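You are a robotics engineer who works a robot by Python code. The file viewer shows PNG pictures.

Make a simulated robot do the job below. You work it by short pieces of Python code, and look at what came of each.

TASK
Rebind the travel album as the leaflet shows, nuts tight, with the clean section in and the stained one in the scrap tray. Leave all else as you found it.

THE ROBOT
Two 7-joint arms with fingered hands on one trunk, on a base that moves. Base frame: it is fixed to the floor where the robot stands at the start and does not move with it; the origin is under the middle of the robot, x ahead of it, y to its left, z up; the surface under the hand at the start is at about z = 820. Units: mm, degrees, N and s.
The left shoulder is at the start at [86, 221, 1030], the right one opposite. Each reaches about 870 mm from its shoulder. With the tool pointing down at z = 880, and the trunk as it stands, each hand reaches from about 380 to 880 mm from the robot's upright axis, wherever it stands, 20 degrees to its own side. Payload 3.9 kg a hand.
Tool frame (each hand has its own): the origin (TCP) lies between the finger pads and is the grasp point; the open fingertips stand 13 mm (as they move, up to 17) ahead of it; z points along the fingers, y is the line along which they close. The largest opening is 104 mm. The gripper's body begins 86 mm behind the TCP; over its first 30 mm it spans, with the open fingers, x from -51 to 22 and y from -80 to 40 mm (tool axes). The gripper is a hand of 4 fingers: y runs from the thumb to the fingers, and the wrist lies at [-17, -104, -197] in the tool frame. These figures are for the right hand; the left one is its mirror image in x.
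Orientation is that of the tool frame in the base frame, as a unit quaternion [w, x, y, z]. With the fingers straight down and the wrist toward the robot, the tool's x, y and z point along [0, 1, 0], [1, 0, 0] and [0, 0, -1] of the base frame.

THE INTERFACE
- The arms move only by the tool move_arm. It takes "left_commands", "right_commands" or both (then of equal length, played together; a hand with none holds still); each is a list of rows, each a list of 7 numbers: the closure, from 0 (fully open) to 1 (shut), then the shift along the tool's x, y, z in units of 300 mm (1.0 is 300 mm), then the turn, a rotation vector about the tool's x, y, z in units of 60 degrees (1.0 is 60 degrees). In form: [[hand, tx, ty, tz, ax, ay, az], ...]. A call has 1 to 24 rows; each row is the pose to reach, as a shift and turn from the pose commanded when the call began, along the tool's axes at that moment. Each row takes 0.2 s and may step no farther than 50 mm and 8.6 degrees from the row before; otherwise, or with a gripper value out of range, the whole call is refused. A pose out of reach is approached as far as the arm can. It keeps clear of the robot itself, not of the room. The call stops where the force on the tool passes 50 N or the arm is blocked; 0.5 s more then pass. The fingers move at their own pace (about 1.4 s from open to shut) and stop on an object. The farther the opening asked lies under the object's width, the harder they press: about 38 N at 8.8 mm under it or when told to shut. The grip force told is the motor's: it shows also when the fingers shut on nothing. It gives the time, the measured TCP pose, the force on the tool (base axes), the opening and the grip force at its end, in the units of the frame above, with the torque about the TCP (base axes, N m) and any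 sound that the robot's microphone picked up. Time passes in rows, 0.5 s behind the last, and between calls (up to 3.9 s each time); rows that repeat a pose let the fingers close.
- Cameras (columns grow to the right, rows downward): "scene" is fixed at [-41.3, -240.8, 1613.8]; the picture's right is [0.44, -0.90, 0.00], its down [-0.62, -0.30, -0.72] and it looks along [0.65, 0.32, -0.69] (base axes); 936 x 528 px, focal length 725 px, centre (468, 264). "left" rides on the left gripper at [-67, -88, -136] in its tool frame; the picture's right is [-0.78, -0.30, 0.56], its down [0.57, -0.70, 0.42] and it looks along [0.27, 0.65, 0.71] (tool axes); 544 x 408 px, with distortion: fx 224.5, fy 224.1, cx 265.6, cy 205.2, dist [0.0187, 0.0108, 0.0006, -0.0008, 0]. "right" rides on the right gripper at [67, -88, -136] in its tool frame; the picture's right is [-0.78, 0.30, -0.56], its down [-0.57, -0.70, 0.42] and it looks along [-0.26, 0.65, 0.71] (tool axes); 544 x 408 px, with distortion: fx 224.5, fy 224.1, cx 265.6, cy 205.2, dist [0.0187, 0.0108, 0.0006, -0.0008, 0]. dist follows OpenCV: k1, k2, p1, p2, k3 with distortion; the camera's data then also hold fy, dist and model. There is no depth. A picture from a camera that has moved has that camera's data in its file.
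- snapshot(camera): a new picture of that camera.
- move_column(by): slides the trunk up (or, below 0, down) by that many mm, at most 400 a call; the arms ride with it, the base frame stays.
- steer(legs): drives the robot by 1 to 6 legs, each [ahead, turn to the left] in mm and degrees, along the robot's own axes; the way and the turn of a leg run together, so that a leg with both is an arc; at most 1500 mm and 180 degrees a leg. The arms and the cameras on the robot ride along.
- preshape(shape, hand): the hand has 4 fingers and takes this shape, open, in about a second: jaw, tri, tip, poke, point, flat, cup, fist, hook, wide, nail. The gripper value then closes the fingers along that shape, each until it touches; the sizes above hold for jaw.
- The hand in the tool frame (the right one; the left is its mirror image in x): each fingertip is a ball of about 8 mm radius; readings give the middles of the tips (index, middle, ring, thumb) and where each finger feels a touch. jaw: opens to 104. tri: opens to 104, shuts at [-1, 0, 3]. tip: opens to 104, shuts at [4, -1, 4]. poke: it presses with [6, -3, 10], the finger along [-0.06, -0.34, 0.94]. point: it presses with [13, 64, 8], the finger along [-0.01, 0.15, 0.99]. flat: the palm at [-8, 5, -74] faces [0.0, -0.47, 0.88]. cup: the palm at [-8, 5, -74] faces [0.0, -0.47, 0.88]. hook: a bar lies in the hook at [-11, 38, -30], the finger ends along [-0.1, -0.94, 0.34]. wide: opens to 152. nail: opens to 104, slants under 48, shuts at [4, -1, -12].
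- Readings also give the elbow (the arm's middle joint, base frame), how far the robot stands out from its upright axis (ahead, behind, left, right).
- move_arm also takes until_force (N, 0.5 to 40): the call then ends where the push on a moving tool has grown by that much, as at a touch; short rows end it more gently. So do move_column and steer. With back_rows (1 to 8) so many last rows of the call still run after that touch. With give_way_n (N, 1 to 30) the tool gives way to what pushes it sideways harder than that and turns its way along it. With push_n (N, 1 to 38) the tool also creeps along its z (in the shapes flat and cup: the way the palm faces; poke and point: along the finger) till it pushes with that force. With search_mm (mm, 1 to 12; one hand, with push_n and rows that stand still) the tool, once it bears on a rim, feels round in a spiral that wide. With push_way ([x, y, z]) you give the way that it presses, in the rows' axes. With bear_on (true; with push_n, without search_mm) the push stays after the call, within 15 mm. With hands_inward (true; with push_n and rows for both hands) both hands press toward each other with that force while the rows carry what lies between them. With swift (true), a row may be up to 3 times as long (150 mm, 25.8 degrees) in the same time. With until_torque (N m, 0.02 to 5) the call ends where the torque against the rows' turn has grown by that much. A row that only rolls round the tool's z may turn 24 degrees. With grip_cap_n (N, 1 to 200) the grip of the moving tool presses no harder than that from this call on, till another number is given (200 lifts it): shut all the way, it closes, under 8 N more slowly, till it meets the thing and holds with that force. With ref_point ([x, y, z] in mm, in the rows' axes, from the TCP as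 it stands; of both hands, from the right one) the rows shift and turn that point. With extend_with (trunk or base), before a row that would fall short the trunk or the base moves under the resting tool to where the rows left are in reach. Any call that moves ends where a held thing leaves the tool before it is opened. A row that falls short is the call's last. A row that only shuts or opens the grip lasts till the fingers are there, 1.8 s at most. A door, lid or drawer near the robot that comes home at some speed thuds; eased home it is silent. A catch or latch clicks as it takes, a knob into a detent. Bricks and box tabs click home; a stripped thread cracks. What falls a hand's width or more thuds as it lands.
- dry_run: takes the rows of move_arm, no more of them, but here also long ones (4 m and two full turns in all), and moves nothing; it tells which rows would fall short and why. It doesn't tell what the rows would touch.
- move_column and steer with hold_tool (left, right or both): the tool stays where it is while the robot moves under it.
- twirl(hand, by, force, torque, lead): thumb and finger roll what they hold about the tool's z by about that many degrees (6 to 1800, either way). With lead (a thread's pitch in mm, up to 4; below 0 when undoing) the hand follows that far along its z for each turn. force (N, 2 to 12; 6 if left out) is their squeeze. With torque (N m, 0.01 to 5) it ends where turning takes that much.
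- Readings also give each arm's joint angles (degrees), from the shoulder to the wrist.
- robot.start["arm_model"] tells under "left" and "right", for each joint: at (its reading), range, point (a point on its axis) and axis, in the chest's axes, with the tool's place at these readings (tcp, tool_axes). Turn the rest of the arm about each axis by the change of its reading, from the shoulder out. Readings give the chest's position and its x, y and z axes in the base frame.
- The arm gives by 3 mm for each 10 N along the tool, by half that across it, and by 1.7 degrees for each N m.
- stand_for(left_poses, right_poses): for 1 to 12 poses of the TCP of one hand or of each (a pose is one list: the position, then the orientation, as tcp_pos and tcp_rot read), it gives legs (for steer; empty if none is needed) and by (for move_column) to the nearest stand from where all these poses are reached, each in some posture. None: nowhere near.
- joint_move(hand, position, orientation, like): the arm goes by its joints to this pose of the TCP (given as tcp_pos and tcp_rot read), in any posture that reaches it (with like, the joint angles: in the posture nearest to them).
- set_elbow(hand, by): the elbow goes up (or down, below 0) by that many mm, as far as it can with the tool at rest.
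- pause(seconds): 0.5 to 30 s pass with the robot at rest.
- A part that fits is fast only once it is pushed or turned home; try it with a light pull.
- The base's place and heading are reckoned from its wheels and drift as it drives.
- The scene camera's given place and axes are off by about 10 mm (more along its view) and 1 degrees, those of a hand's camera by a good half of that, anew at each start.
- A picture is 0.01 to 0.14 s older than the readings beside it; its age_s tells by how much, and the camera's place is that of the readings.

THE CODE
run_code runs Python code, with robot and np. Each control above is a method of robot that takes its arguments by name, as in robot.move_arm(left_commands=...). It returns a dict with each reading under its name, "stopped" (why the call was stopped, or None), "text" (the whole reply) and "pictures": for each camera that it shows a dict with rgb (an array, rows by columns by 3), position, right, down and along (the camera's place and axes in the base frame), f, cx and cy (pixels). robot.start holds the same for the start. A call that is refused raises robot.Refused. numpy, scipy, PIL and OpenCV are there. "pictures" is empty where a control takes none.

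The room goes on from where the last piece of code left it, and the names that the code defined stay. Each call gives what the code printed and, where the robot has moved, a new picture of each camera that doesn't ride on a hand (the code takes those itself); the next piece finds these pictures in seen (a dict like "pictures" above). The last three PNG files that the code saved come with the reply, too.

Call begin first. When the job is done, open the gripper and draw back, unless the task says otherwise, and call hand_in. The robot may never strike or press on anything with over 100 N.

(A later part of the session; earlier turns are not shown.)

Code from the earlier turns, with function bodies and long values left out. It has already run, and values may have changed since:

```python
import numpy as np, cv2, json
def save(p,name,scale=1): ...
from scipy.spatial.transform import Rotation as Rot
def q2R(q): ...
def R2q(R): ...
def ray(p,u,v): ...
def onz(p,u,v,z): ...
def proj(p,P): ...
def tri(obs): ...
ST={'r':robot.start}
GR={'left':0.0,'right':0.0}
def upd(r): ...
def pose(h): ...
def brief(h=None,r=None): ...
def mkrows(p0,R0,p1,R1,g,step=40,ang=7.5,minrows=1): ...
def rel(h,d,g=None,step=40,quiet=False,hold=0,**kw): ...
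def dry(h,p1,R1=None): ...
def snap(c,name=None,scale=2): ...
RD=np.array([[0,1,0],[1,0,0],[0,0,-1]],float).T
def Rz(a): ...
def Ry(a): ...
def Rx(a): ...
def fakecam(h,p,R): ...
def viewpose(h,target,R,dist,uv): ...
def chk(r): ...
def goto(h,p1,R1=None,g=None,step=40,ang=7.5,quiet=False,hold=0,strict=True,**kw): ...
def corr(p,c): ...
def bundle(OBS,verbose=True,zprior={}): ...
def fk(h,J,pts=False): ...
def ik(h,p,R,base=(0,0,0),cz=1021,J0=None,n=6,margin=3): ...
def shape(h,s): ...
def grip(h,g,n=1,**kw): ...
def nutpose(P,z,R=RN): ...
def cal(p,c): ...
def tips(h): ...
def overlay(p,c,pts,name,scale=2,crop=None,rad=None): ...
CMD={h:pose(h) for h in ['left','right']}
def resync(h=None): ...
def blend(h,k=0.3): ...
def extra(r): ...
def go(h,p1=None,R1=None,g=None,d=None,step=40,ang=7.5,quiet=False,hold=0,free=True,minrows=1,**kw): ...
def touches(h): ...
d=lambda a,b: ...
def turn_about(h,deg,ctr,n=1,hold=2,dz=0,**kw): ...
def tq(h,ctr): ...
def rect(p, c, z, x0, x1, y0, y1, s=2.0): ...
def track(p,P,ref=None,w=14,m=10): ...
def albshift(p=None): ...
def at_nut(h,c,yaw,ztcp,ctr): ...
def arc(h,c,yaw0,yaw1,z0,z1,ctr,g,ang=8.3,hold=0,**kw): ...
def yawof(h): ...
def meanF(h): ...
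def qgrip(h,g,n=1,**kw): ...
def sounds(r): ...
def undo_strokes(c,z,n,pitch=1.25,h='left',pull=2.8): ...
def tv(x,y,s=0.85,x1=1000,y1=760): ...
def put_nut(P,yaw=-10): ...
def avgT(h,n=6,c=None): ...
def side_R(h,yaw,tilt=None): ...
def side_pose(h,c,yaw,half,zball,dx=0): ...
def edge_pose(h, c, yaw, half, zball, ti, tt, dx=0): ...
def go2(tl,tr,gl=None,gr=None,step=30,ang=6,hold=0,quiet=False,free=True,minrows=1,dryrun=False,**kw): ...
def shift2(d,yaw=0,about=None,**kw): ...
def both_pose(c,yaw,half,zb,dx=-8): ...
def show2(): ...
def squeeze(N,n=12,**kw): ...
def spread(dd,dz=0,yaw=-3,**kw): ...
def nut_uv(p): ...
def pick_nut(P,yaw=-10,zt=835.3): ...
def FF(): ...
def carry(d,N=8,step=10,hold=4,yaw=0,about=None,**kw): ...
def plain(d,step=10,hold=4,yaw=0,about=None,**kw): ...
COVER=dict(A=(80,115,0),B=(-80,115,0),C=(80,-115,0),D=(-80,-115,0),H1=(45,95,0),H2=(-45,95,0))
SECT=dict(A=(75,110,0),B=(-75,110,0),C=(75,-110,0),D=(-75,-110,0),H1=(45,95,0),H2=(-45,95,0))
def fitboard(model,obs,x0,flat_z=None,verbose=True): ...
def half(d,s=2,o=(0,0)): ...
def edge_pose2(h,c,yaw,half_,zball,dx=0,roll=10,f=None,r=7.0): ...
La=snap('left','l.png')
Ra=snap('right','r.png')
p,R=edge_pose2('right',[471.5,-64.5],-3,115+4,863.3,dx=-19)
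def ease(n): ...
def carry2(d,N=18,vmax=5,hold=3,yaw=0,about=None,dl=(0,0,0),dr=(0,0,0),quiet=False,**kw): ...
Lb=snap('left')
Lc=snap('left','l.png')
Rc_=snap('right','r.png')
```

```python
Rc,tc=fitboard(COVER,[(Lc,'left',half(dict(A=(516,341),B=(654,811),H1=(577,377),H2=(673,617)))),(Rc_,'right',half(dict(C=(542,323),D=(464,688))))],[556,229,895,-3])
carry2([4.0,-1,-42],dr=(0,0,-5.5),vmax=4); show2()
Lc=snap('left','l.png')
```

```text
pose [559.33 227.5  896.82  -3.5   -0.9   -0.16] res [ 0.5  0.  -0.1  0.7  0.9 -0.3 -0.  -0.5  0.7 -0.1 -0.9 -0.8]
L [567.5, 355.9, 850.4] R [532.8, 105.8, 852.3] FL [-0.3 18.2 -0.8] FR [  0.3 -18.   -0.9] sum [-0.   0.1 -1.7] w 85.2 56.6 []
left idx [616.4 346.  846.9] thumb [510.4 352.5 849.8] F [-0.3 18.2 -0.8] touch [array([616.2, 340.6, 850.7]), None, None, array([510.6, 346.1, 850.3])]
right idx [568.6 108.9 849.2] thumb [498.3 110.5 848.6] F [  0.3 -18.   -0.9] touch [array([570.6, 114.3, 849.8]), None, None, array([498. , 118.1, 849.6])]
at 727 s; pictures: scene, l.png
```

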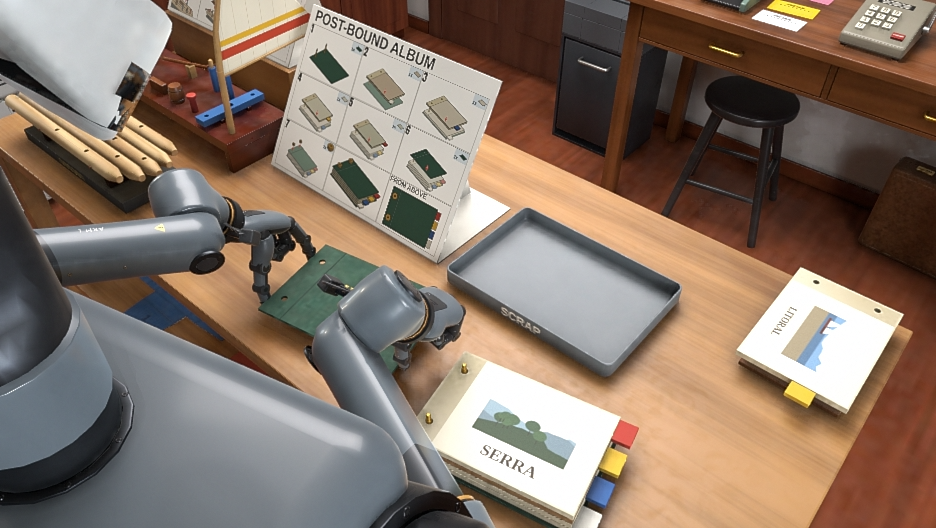

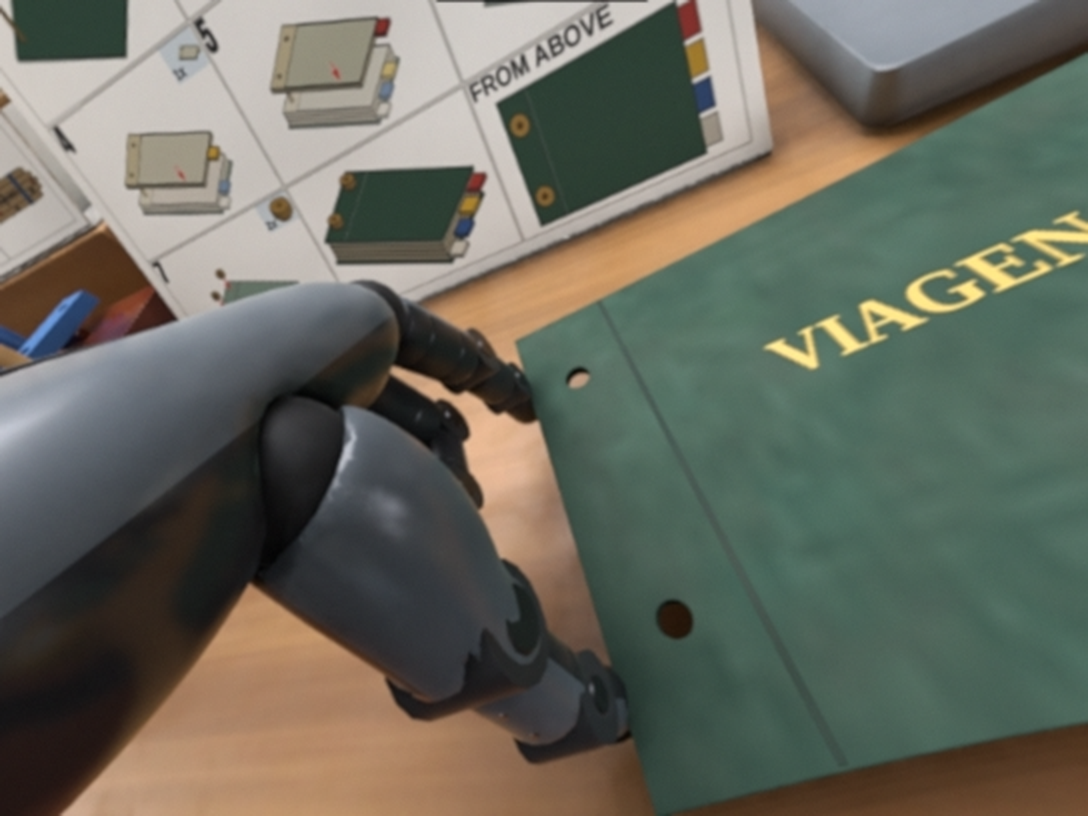

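```python
carry2([-1.0,0,-8],vmax=2)
for i in range(8):
    carry2([0,0,-1.3],vmax=2,hold=5)
    a,b=FF()
    if (a+b)[2]>0.0: break
show2()
```

```text
L [565.8, 354.7, 842.4] R [532.1, 104.9, 845.0] FL [-0.2 18.  -0.6] FR [ -0.  -18.1  -0.6] sum [-0.2 -0.  -1.3] w 85.3 56.2 []
L [567.1, 354.7, 841.0] R [532.6, 104.9, 843.1] FL [-0.2 18.2 -0.6] FR [ -0.1 -18.3  -0.8] sum [-0.2 -0.1 -1.4] w 87.0 56.2 []
L [565.4, 355.9, 840.7] R [532.3, 105.2, 840.5] FL [ 0.2 18.2 -0.4] FR [ -0.1 -18.1  -0.8] sum [ 0.1  0.1 -1.2] w 86.4 56.2 []
L [565.2, 355.4, 838.0] R [532.9, 106.0, 840.2] FL [-0.1 18.1 -0.4] FR [  0.2 -18.2  -0.8] sum [ 0.1 -0.1 -1.1] w 83.4 56.2 []
L [565.1, 355.4, 837.9] R [533.1, 105.9, 839.7] FL [-0.  18.2  0.1] FR [ -0.1 -18.2   1.3] sum [-0.1  0.   1.5] w 86.2 56.6 []
left idx [616.  345.8 834. ] thumb [509.  351.6 837.7] F [-0.  18.2  0.1] touch [array([615.1, 340.1, 838.8]), None, None, array([508.1, 345.5, 837.5])]
right idx [569.7 108.9 837.4] thumb [496.7 110.7 836.8] F [ -0.1 -18.2   1.3] touch [array([570.6, 113.7, 838.1]), None, None, array([497.8, 116.6, 837.2])]
at 741 s; pictures: scene
```

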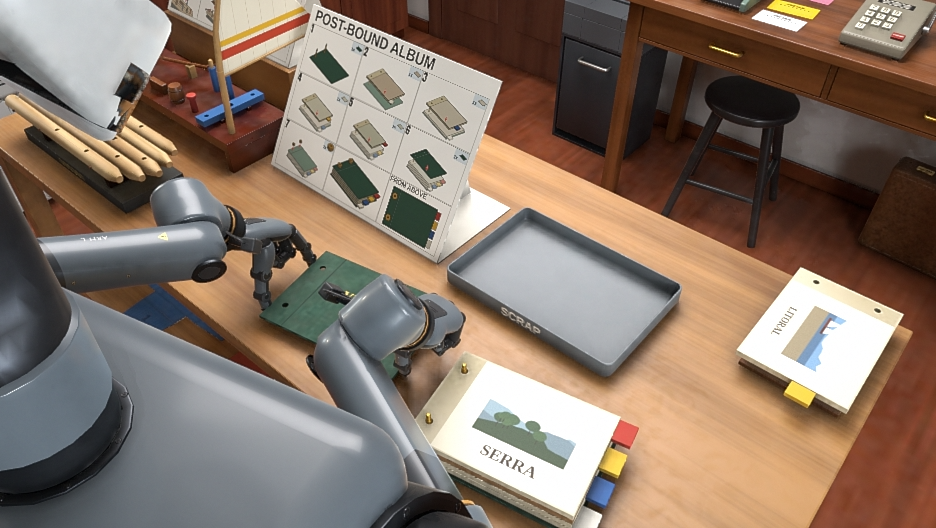

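```python
PARKH={h:pose(h) for h in CMD}
def release(dd=10,yaw=-3):
    u=Rz(yaw)@np.array([0,1.,0])
    r=upd(robot.move_arm(**{h+'_commands':[[float(GR[h])]+list(map(float,CMD[h][1].T@(u*s*dd*k/10)/300))+[0,0,0] for k in list(range(1,11))+[10,10]] for h,s in(('left',1),('right',-1))}))
    resync(); print(FF(),sounds(r)); extra(r); return r
r=release(10); show2()
Lc=snap('left'); Rc_=snap('right')
spread(2,25,step=5,quiet=True)
spread(0,55,quiet=True)
Lc2=snap('left','l.png'); Rc2=snap('right','r.png')
```

```text
(array([-0.1,  3.7, -0.8]), array([ 0.5, -3.8, -0.3])) []
  > left_mean force: [-0.15, 3.73, -0.83]
  > left_touch: [-, -, -, [-9.1, -57.4, 1.5]]
  > right_mean force: [0.5, -3.75, -0.26]
  > right_touch: [[16.0, 34.0, 6.4], -, -, [6.0, -36.8, 3.8]]
left idx [626.3 346.7 837.5] thumb [511.7 352.6 837.8] F [-0.1  3.7 -0.8] touch [None, None, None, array([510.5, 345.7, 839. ])]
right idx [567.8 105.6 836.7] thumb [495.8 108.8 837.6] F [ 0.5 -3.8 -0.3] touch [array([567.8, 112.1, 836.6]), None, None, array([496.3, 115.5, 837.5])]
left pos [567.7, 358.2, 850.6] rot [0.064, 0.689, 0.719, -0.063] F [-0.8, 1.0, 0.4] T [0.01, -0.02, -0.08] w 87.3 gf 0.1 J [10.8, 67.8, -36.3, 101.2, 44.6, -36.0, 45.2]
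right pos [529.7, 101.6, 853.5] rot [-0.055, 0.766, 0.637, 0.067] F [0.6, -0.6, -0.6] T [-0.01, 0.0, 0.05] w 55.7 gf 0.1 J [30.8, 8.3, -62.4, 87.3, -5.0, -77.9, 86.6]
STOPPED: stopped in row 5 (right hand): the held thing left the tool; the commanded pose is now the measured one
  > left_touch: [-, -, -, [-8.3, -57.2, 1.9]]
  > right_touch: [-, -, -, [6.9, -37.4, 3.7]]
  > stopped in row 5 (right hand): the held thing left the tool; the commanded pose is now the measured one
Traceback (most recent call last):
  File "code55", line 9, in <module>
    spread(2,25,step=5,quiet=True)
    ~~~~~~^^^^^^^^^^^^^^^^^^^^^^^^
  File "code40", line 4, in spread
    return go2((CMD['left'][0]+u*dd+[0,0,dz],CMD['left'][1]),(CMD['right'][0]-u*dd+[0,0,dz],CMD['right'][1]),**kw)
  File "code38", line 22, in go2
    if 'out of reach' in r['text'] or (r['stopped'] and 'until_force' not in kw): raise RuntimeError('move fell short')
                                                                                  ^^^^^^^^^^^^^^^^^^^^^^^^^^^^^^^^^^^^^
RuntimeError: move fell short
at 747 s; pictures: scene
```

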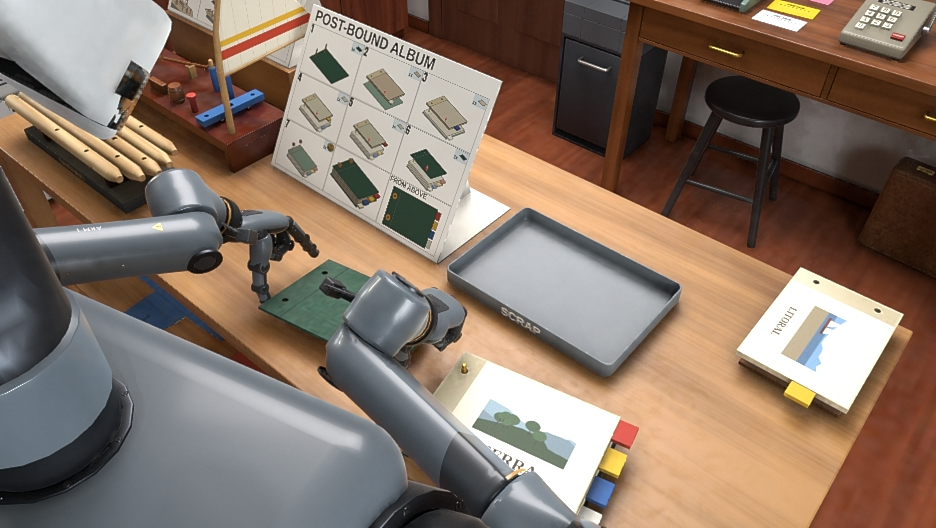

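```python
show2()
La=snap('left','l.png'); Ra=snap('right','r.png')
```

```text
left idx [626.5 347.7 849.6] thumb [512.  354.7 849.7] F [-0.8  1.   0.4] touch [None, None, None, array([510.9, 347.3, 850.4])]
right idx [565.6 105.6 850.5] thumb [494.3 108.1 850.9] F [ 0.6 -0.6 -0.6] touch [None, None, None, array([494.3, 115.7, 851. ])]
at 750 s; pictures: l.png, r.png
```

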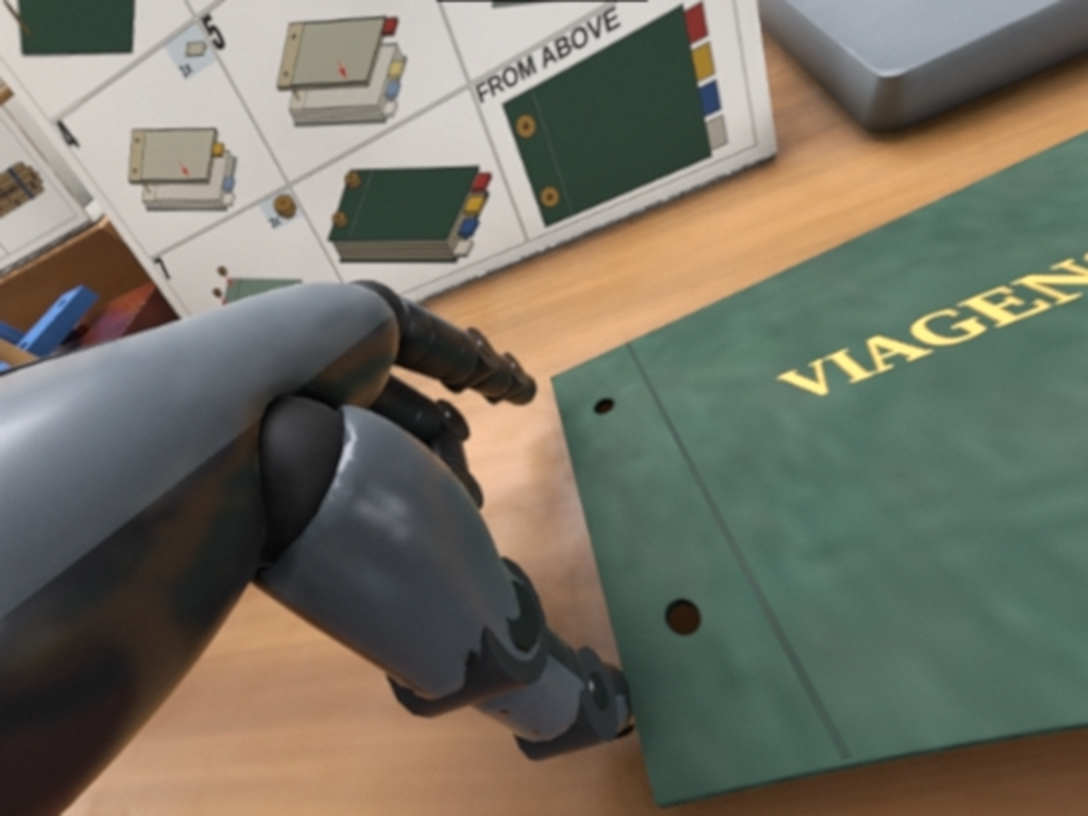

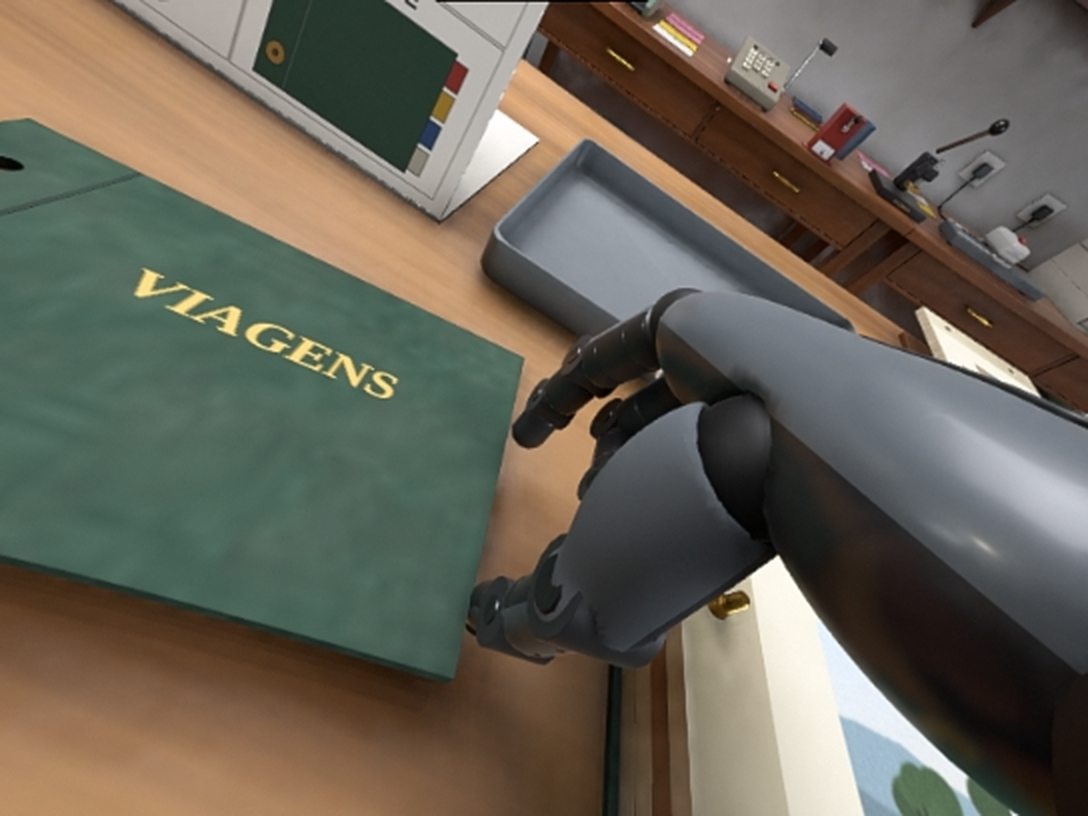

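```python
resync()
try:
    carry2([0,0,-12.5],N=0,vmax=1.5,hold=3)
except RuntimeError as e: print(e)
show2()
La=snap('left','l.png'); Ra=snap('right','r.png')
```

```text
L [567.0, 357.1, 838.3] R [529.7, 102.5, 840.8] FL [-0.2  1.6  0.3] FR [-0.3 -1.6  0.1] sum [-0.5  0.   0.4] w 88.3 54.4 []
left idx [625.8 346.6 837.3] thumb [511.3 353.6 837.4] F [-0.2  1.6  0.3] touch [None, None, None, array([511.1, 346.5, 837.7])]
right idx [565.4 106.1 839.1] thumb [494.5 110.1 838.5] F [-0.3 -1.6  0.1] touch [array([565.5, 112.9, 837.7]), None, None, array([495.5, 117.9, 838.1])]
at 756 s; pictures: scene, l.png, r.png
```

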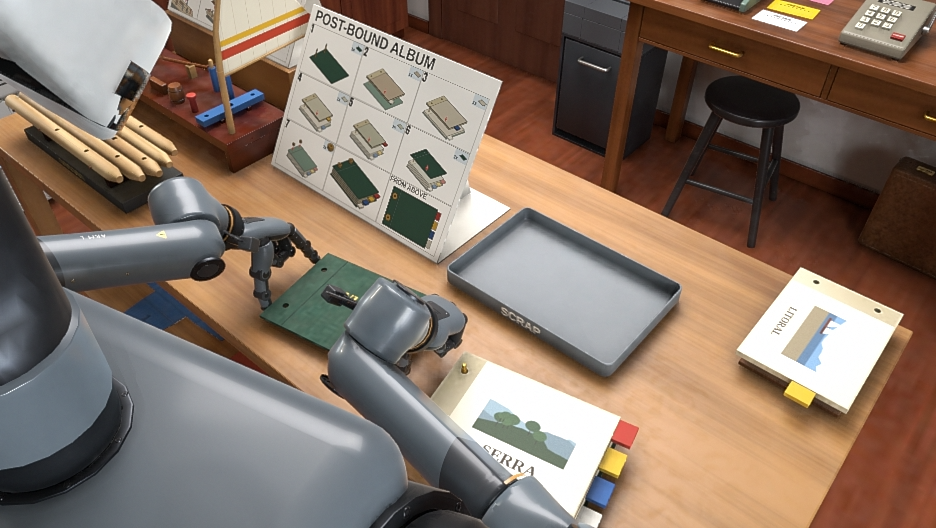

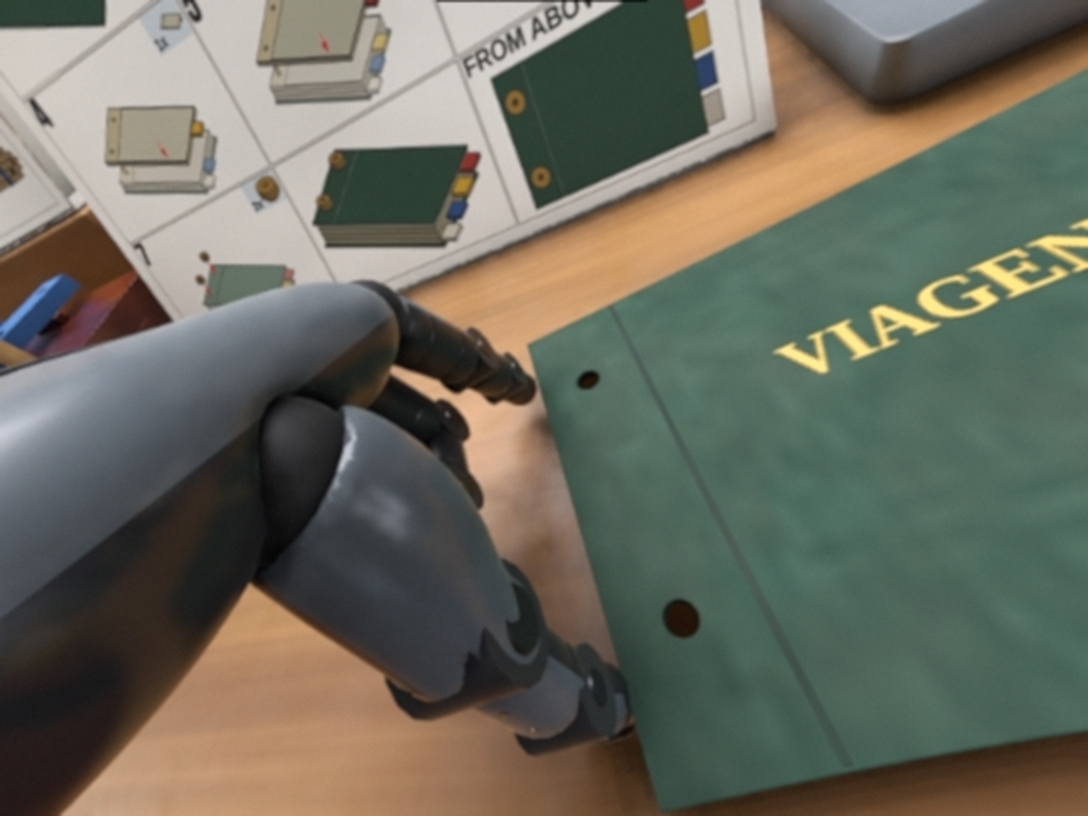

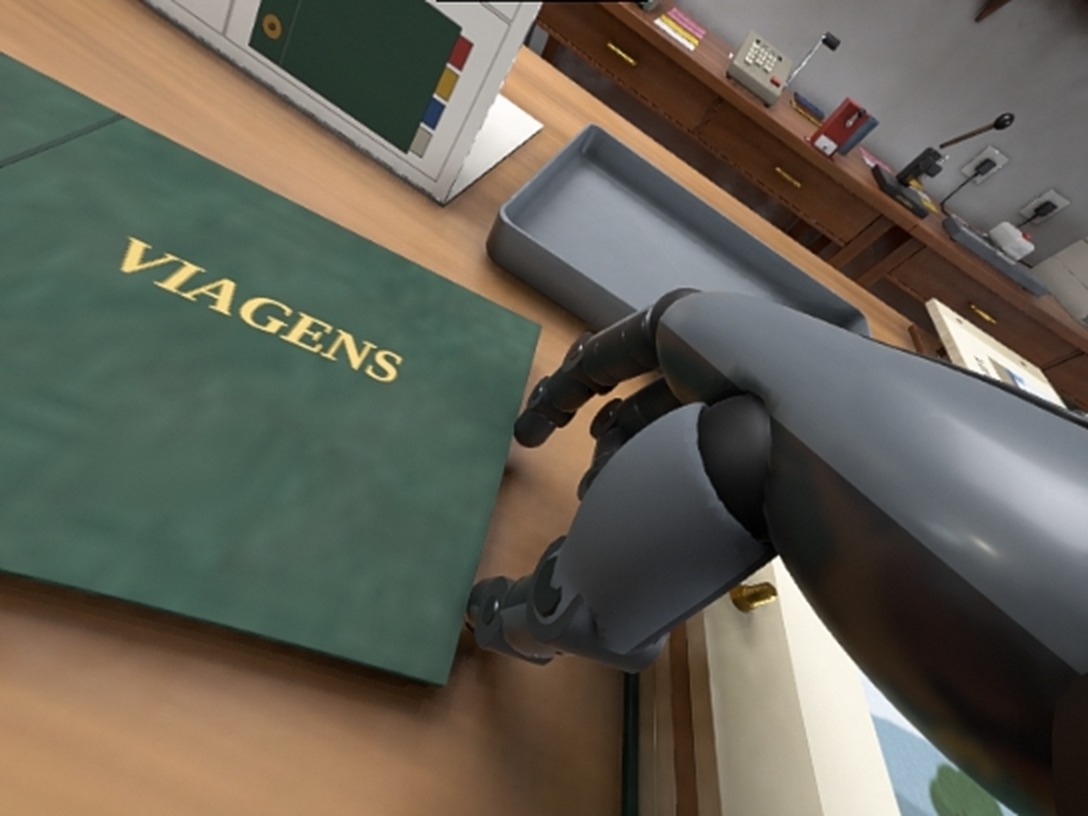

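```python
def free_hands(yaw=-3,first=6,maxn=5):
    for i in range(maxn):
        r=release(first if i==0 else 4,yaw)
        if not touches('left') and not touches('right') and abs(FF()[0][1])<0.7 and not r['stopped']: break
    r=release(3,yaw)
    assert not touches('left') and not touches('right')
free_hands()
show2()
spread(0,25,step=5,quiet=True)
spread(0,55,quiet=True)
Lc2=snap('left','l.png'); Rc2=snap('right','r.png')
```

```text
(array([-0.4, -0.4,  0. ]), array([-0.2, -0.1,  0. ])) []
  > left_mean force: [-0.41, -0.39, 0.02]
  > right_mean force: [-0.18, -0.1, 0.02]
(array([ 0.1, -0. , -0.2]), array([-0.1,  0.2,  0.3])) []
  > left_mean force: [0.09, -0.01, -0.21]
  > right_mean force: [-0.09, 0.2, 0.26]
left idx [627.  355.9 836.2] thumb [507.7 363.1 836.9] F [ 0.1 -0.  -0.2] touch []
right idx [565.5  97.1 836.5] thumb [495.4 100.  837.8] F [-0.1  0.2  0.3] touch []
at 765 s; pictures: scene, l.png, r.png
```

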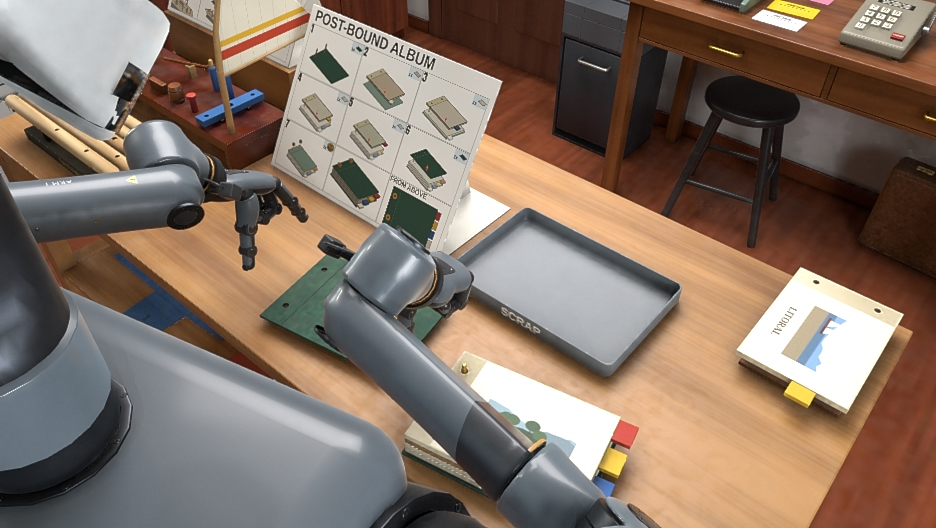

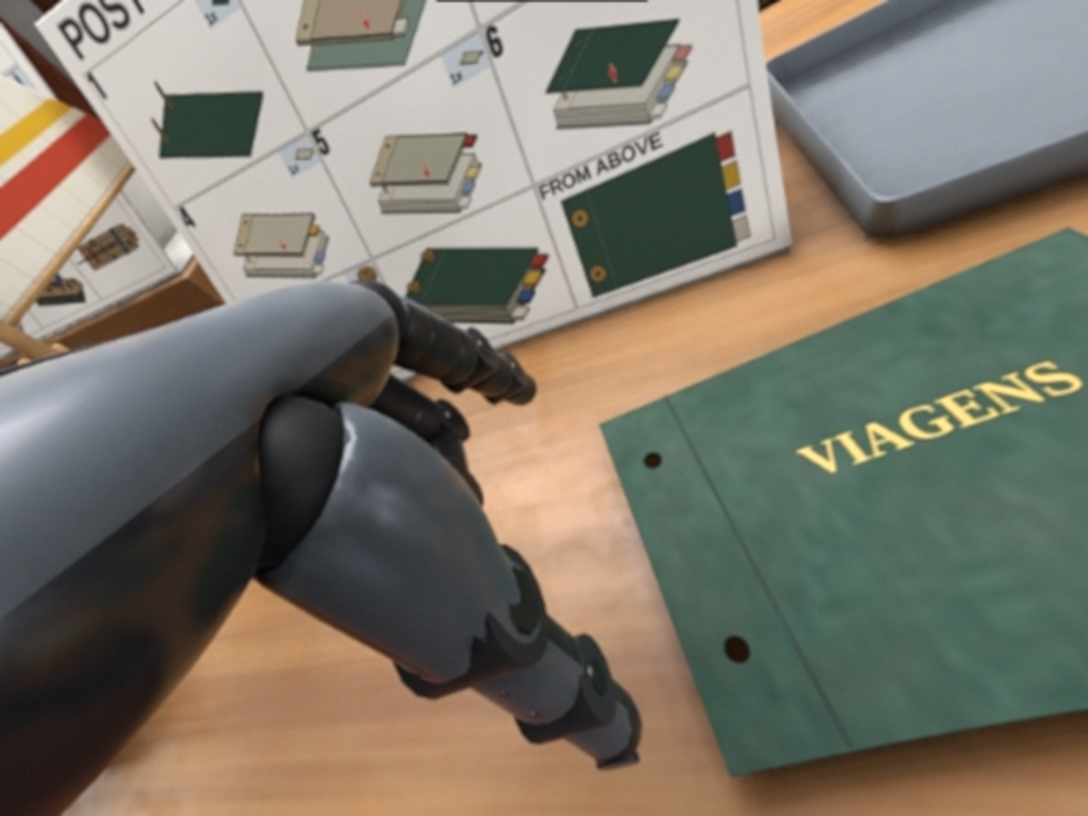

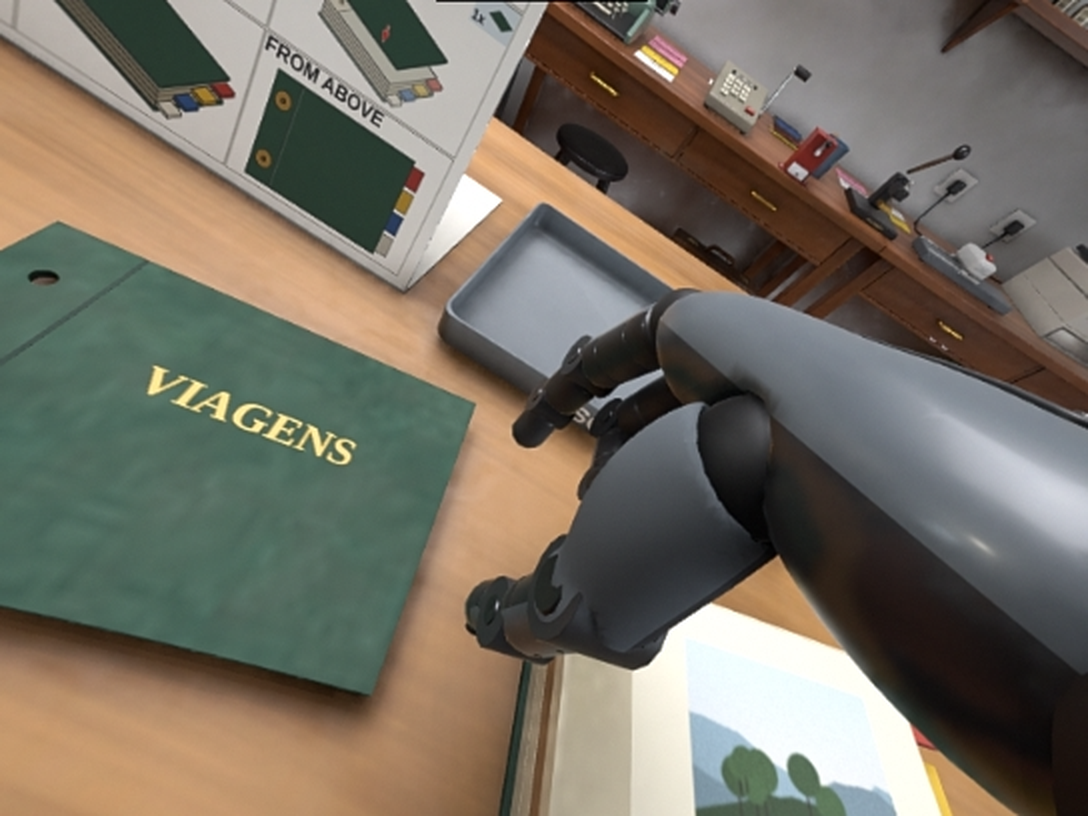

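```python
Rc,tc=fitboard(COVER,[(Lc2,'left',half(dict(A=(600,424),B=(731,776),C=(1072,228),H1=(653,460),H2=(737,649)))),(Rc2,'right',half(dict(A=(58,221),H1=(43,277),C=(475,404),D=(372,696))))],[560,229,838,-3])
go('right',[480,-60,960],Rz(-3)@RD,quiet=True)
shape('right','wide'); qgrip('right',0.0,2,grip_cap_n=25); print(ST['r']['right_fingertips'],ST['r']['right_grip_width'])
go('right',[462,-60,930],Rz(-3)@RD)
Ra=snap('right','r.png'); 
go('left',[500,130,940],Rz(-45)@RD,quiet=True)
La=snap('left','l.png')
```

```text
pose [560.42 227.01 839.91  -4.36  -0.05   0.82] res [-0.7 -0.1 -0.4  1.8 -0.5  0.1  0.1  0.2  0.   0.5  1.3 -0.5  1.2 -0.3
  1.1 -0.5 -0.5 -0.2]
right wide [[14.5, 80.4, -13.3], [-11.5, 80.8, -11.2], [-37.3, 77.6, -14.2], [0.9, -77.3, -7.1]] 142.1
[[15.2, 83.0, -14.4], [-10.9, 84.0, -13.3], [-36.8, 84.1, -17.2], [0.3, -84.3, -13.9]] 151.3
right pos [461.2, -60.1, 931.6] rot [-0.001, 0.726, 0.688, -0.001] F [0.0, -0.5, 0.3] T [0.02, -0.01, 0.03] w 151.3 gf 0.0 J [20.9, 36.2, -56.2, 127.0, 2.4, -92.1, 71.1]
at 771 s; pictures: scene, r.png, l.png
```

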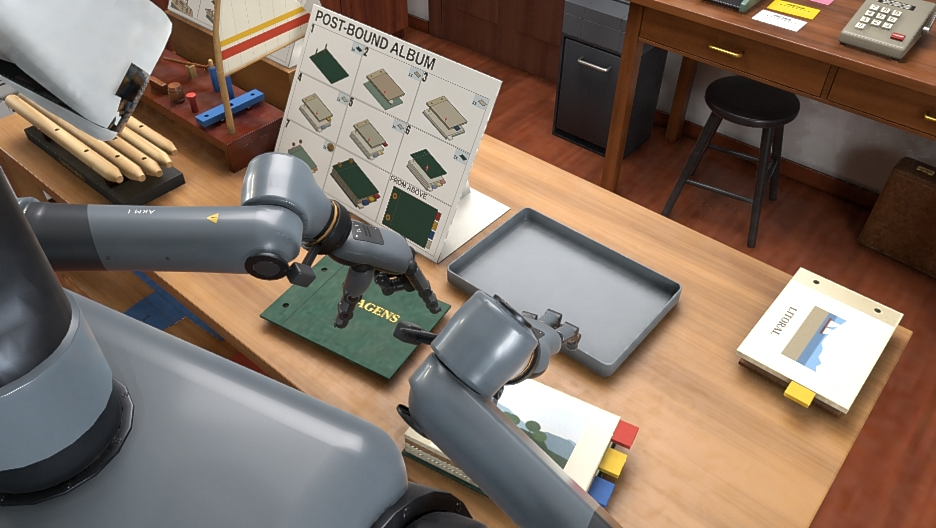

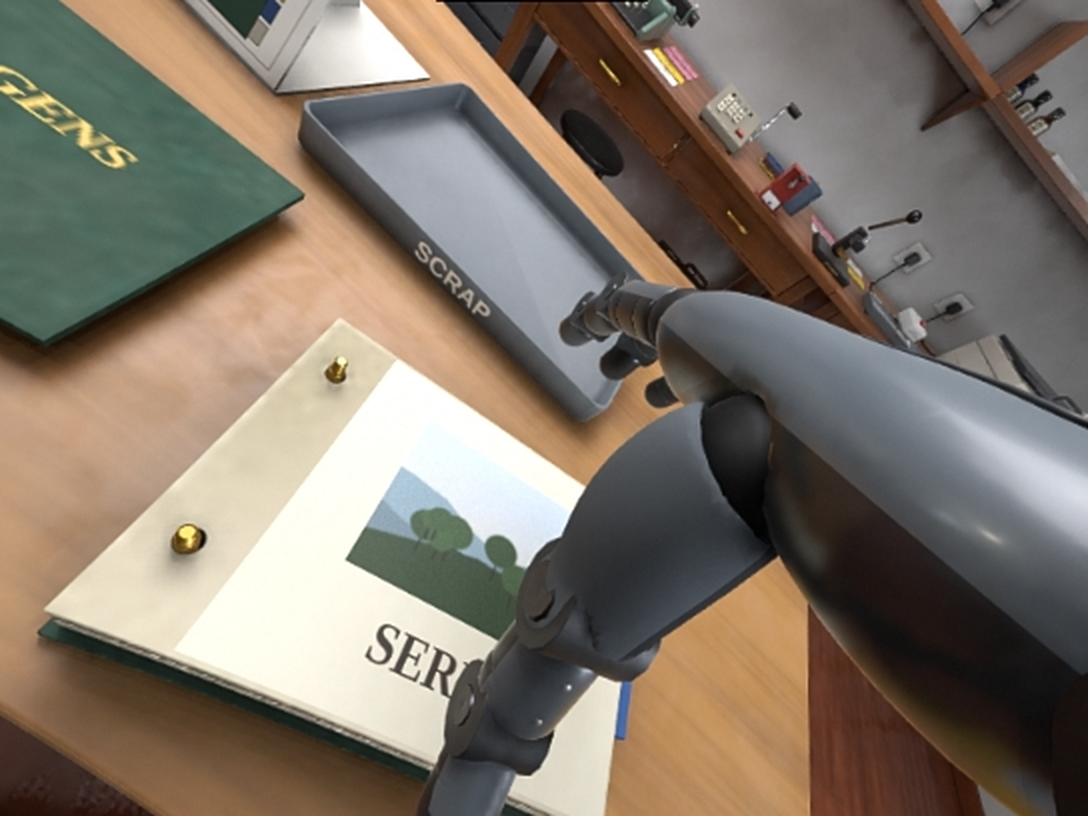

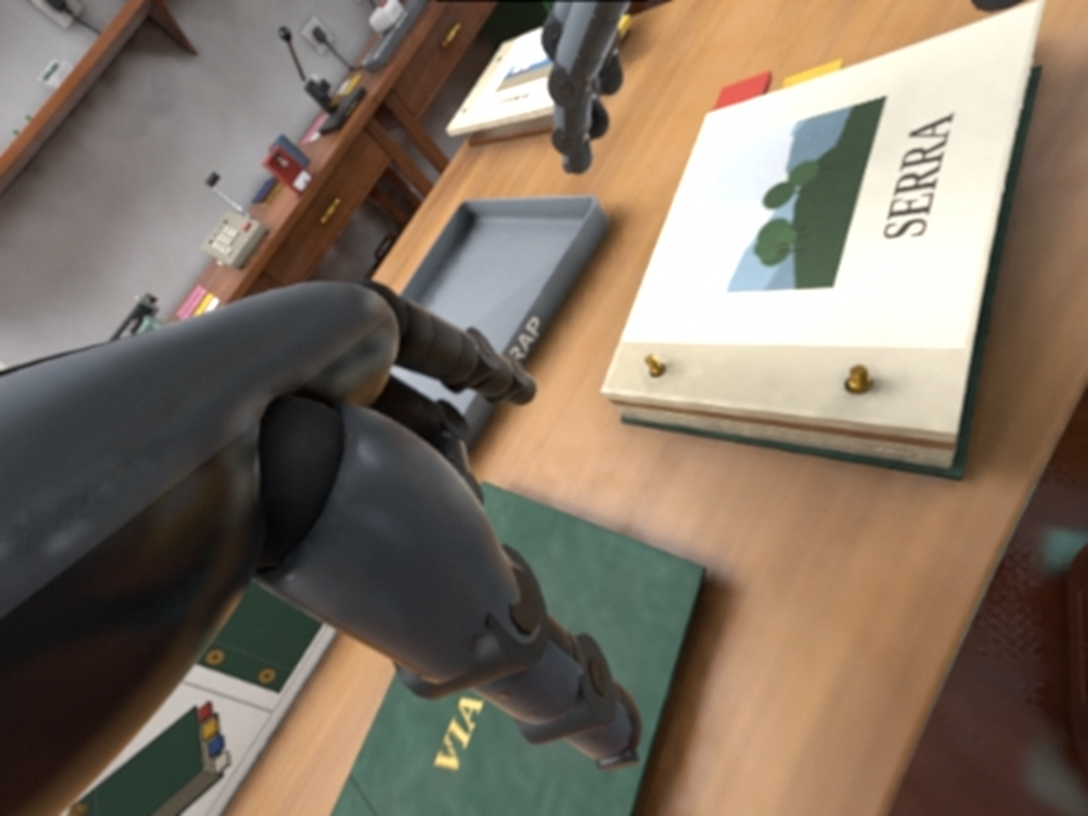

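```python
Rs,ts=fitboard(SECT,[(Ra,'right',half(dict(A=(340,318),B=(45,609)))),(La,'left',half(dict(A=(601,391),B=(955,435),C=(707,114))))],[462,-64,861,-3],flat_z=861.2)
Rs1,ts1=fitboard(SECT,[(Ra,'right',half(dict(A=(340,318),B=(45,609))))],[462,-64,861,-3],flat_z=862)
go('left',[520,250,960],Rz(-45)@RD,quiet=True)
WC=np.array([-3,-0.3,-14.3])   # middle of the wide grip in the tool frame
def wide_pose(c,yaw,zball,tilt=2.5):
    R=Rz(yaw)@RD@Rot.from_euler('y',tilt,degrees=True).as_matrix()
    return np.array([c[0],c[1],zball])-R@WC,R
p,R=wide_pose(ts,-3,876); print((np.array(ST['r']['right_fingertips'])@R.T+p))
```

```text
pose [462.83 -65.58 861.08  -2.58  -0.01  -0.01] res [-1.4  0.1 -0.7 -0.2  0.4 -0.4 -0.9 -1.7  0.2 -0.6 -0.4 -0.1 -0.1]
pose [462.37 -66.39 862.02  -2.81   0.    -0.  ] res [-0.2  0.2  0.  -0.1  0.1  0.  -0. ]
[[ 547.2  -52.4  877.8]
 [ 546.6  -77.8  874.7]
 [ 545.3 -103.8  877.4]
 [ 379.1  -57.9  875.7]]
at 772 s; pictures: scene
```

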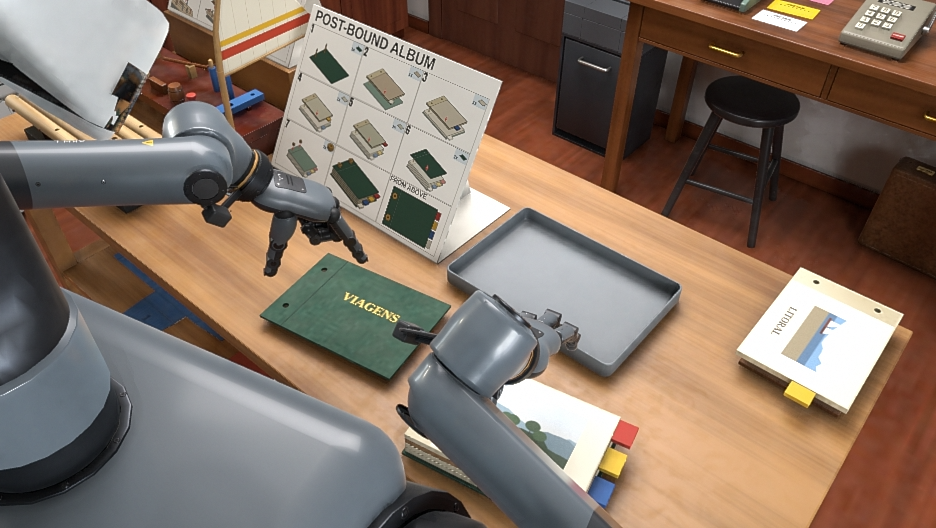

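```python
def show1(h='right'):
    print(tips(h),'F',meanF(h),'T',ST['r'][h+'_wrist_torque'],'w',ST['r'][h+'_grip_width'],ST['r'][h+'_grip_force']); print('touch',touches(h))
p,R=wide_pose([462.6,-66],-2.8,880); go('right',p,R,quiet=True,step=20); go('right',p,R,quiet=True)
p,R=wide_pose([462.6,-66],-2.8,859)
r=go('right',p,R,step=1.5,until_force=3,hold=3); show1()
snap('right','r.png')
```

```text
right pos [462.5, -63.3, 850.5] rot [-0.016, 0.723, 0.69, 0.015] F [-0.1, -0.8, 2.5] T [0.01, 0.07, 0.0] w 151.6 gf 0.1 J [15.8, 37.2, -59.9, 117.5, -3.2, -77.1, 74.9]
STOPPED: stopped in row 13 (right hand): the force on the tool changed by as much as was asked; the commanded pose now lies on the row's line, as far along as the tool got
  > right_touch: [[15.4, 76.6, -10.3], -, -, [0.5, -75.0, -11.6]]
  > stopped in row 13 (right hand): the force on the tool changed by as much as was asked; the commanded pose now lies on the row's line, as far along as the tool got
[[ 546.4  -53.3  866.2]
 [ 545.9  -78.7  863.1]
 [ 544.8 -104.7  865.9]
 [ 378.8  -59.7  865.5]] F [-0.1 -0.8  2.5] T [0.01, 0.07, 0.0] w 151.6 0.1
touch [array([539.7, -52. , 861.3]), None, None, array([387.6, -59.8, 862.3])]
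at 777 s; pictures: scene, r.png
```

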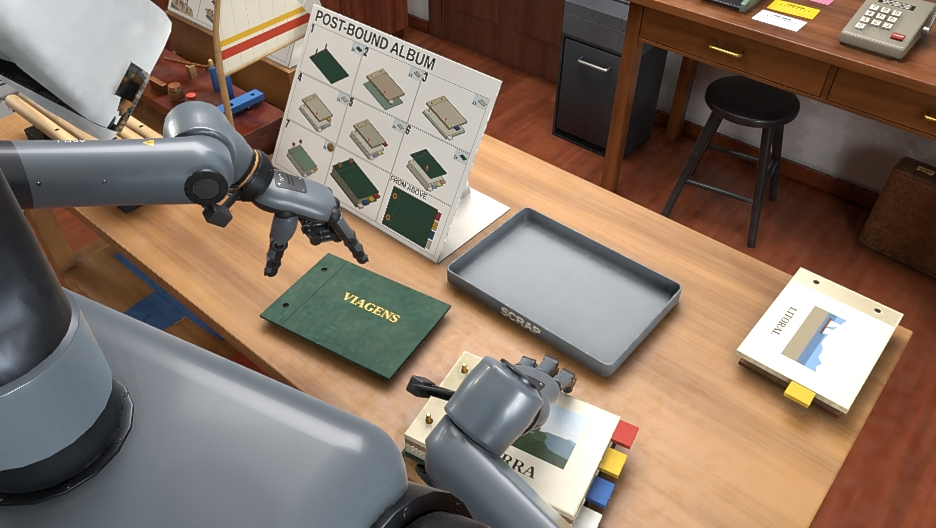

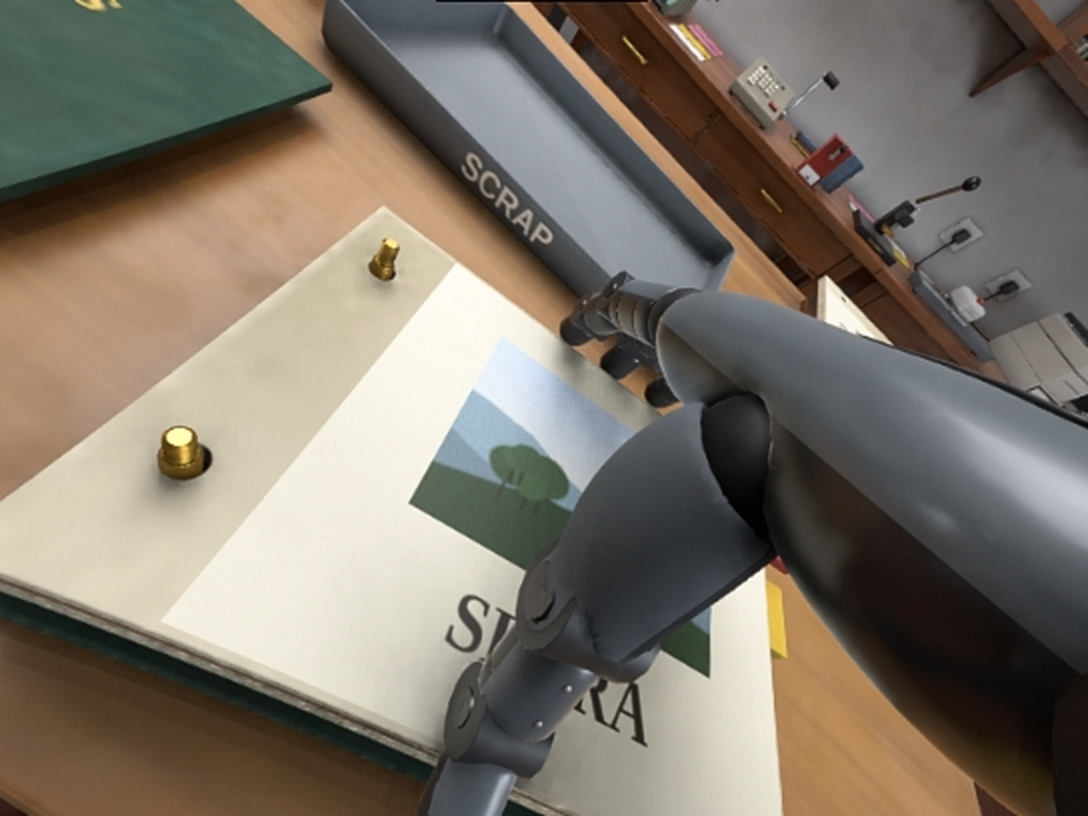

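```python
r=go('right',d=[0,0,-4],step=1,free=False,hold=4,quiet=True); show1()
r=qgrip('right',0.15,6,grip_cap_n=30); show1()
r=go('right',d=[0,0,4],step=1,free=False,hold=4,quiet=True); show1()
r=go('right',d=[0,0,3],step=1,free=False,hold=6,quiet=True); show1()
snap('right','r.png')
```

```text
[[ 546.3  -52.9  863.3]
 [ 545.8  -78.3  860.2]
 [ 544.7 -104.3  862.9]
 [ 377.9  -58.6  863.7]] F [ 0.3 -0.2  5.5] T [0.01, 0.31, -0.02] w 151.6 0.1
touch [array([539.9, -52.5, 860.7]), None, None, array([387.8, -58.9, 860.4])]
[[ 545.8  -50.3  862.4]
 [ 544.   -75.8  860.1]
 [ 542.9 -102.5  862.2]
 [ 378.5  -57.9  863.2]] F [1.2 0.3 6.9] T [0.03, 0.32, 0.0] w 151.4 7.3
touch [array([539.4, -50.6, 861. ]), array([538. , -75.9, 860.5]), array([ 537.4, -101.7,  861. ]), array([387. , -56.8, 861. ])]
[[ 544.7  -50.9  863.7]
 [ 544.4  -76.2  861.3]
 [ 542.3 -102.9  862.8]
 [ 379.9  -58.7  864.9]] F [1.6 0.5 3.3] T [0.03, 0.22, -0.01] w 149.6 5.4
touch [array([540.3, -50.1, 860.4]), array([539.3, -75.8, 860.3]), array([ 537.3, -102.5,  861.2]), array([386.9, -57.9, 860.8])]
[[ 543.3  -51.7  866.2]
 [ 543.1  -78.3  864.2]
 [ 539.8 -103.7  865.6]
 [ 381.3  -59.5  865.5]] F [0.2 0.7 2.2] T [0.02, 0.03, -0.03] w 148.0 4.9
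touch [array([538.5, -52.8, 861.7]), array([537.8, -78. , 861.1]), None, array([385.4, -59.5, 860.6])]
at 784 s; pictures: scene, r.png
```

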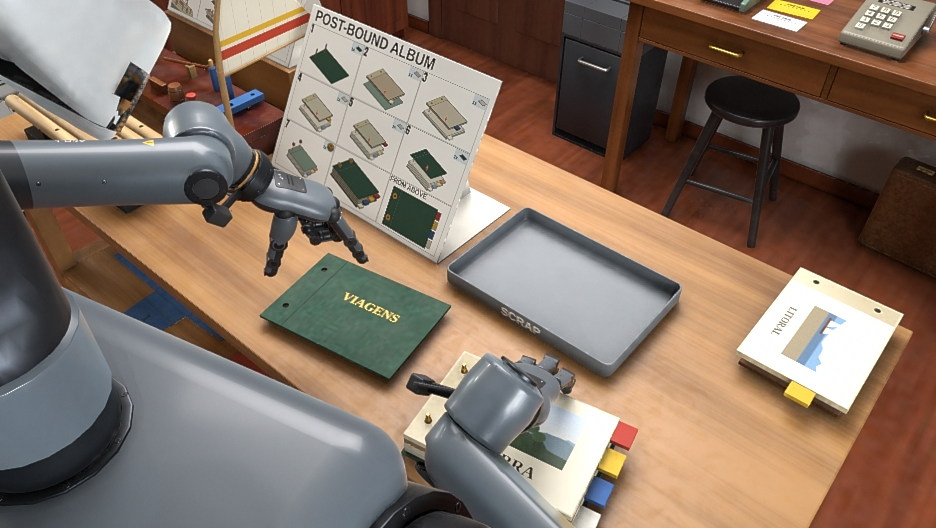

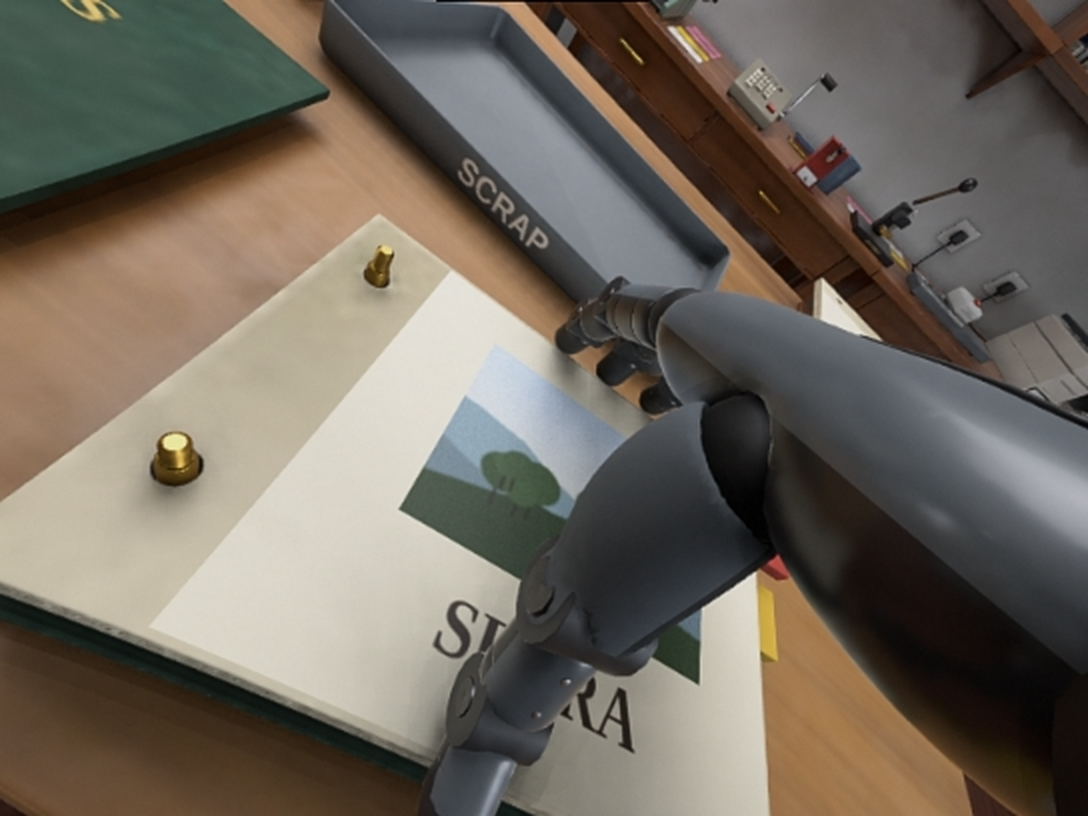

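```python
r=qgrip('right',0.0,3); resync('right')
go('right',d=[0,0,25],step=5,quiet=True); print(meanF('right'))
go('right',d=[0,0,60],quiet=True)
shape('right','tip')
go('right',[470,-300,980],Rz(60)@RD,quiet=True,g=0.6)
dry('right',[330,-400,950],Rz(110)@RD)
go('right',[330,-400,950],Rz(110)@RD)
Ra=snap('right','r.png'); print(ST['r']['stands out'])
```

```text
[ 0.4 -0.5 -0.6]
right tip [[10.9, 58.2, 3.0], [-10.8, -3.0, -44.2], [-29.9, -6.8, -51.7], [-0.5, -60.5, 1.0]] 98.3
every row is in reach
right fingertips at the last pose, as now bent (base frame): [[312.0, -376.0, 945.0], [341.0, -398.0, 995.0], [360.0, -395.0, 1003.0], [340.0, -426.0, 946.0]]
right pos [329.9, -399.2, 948.8] rot [0.0, -0.172, 0.985, 0.001] F [0.0, -0.3, -0.5] T [0.02, -0.04, -0.01] w 40.8 gf 0.1 J [-28.8, 94.3, 11.1, 114.3, 126.7, -77.6, -102.4]
[578.0, 235.0, 570.0, 575.0]
at 793 s; pictures: scene, r.png
```

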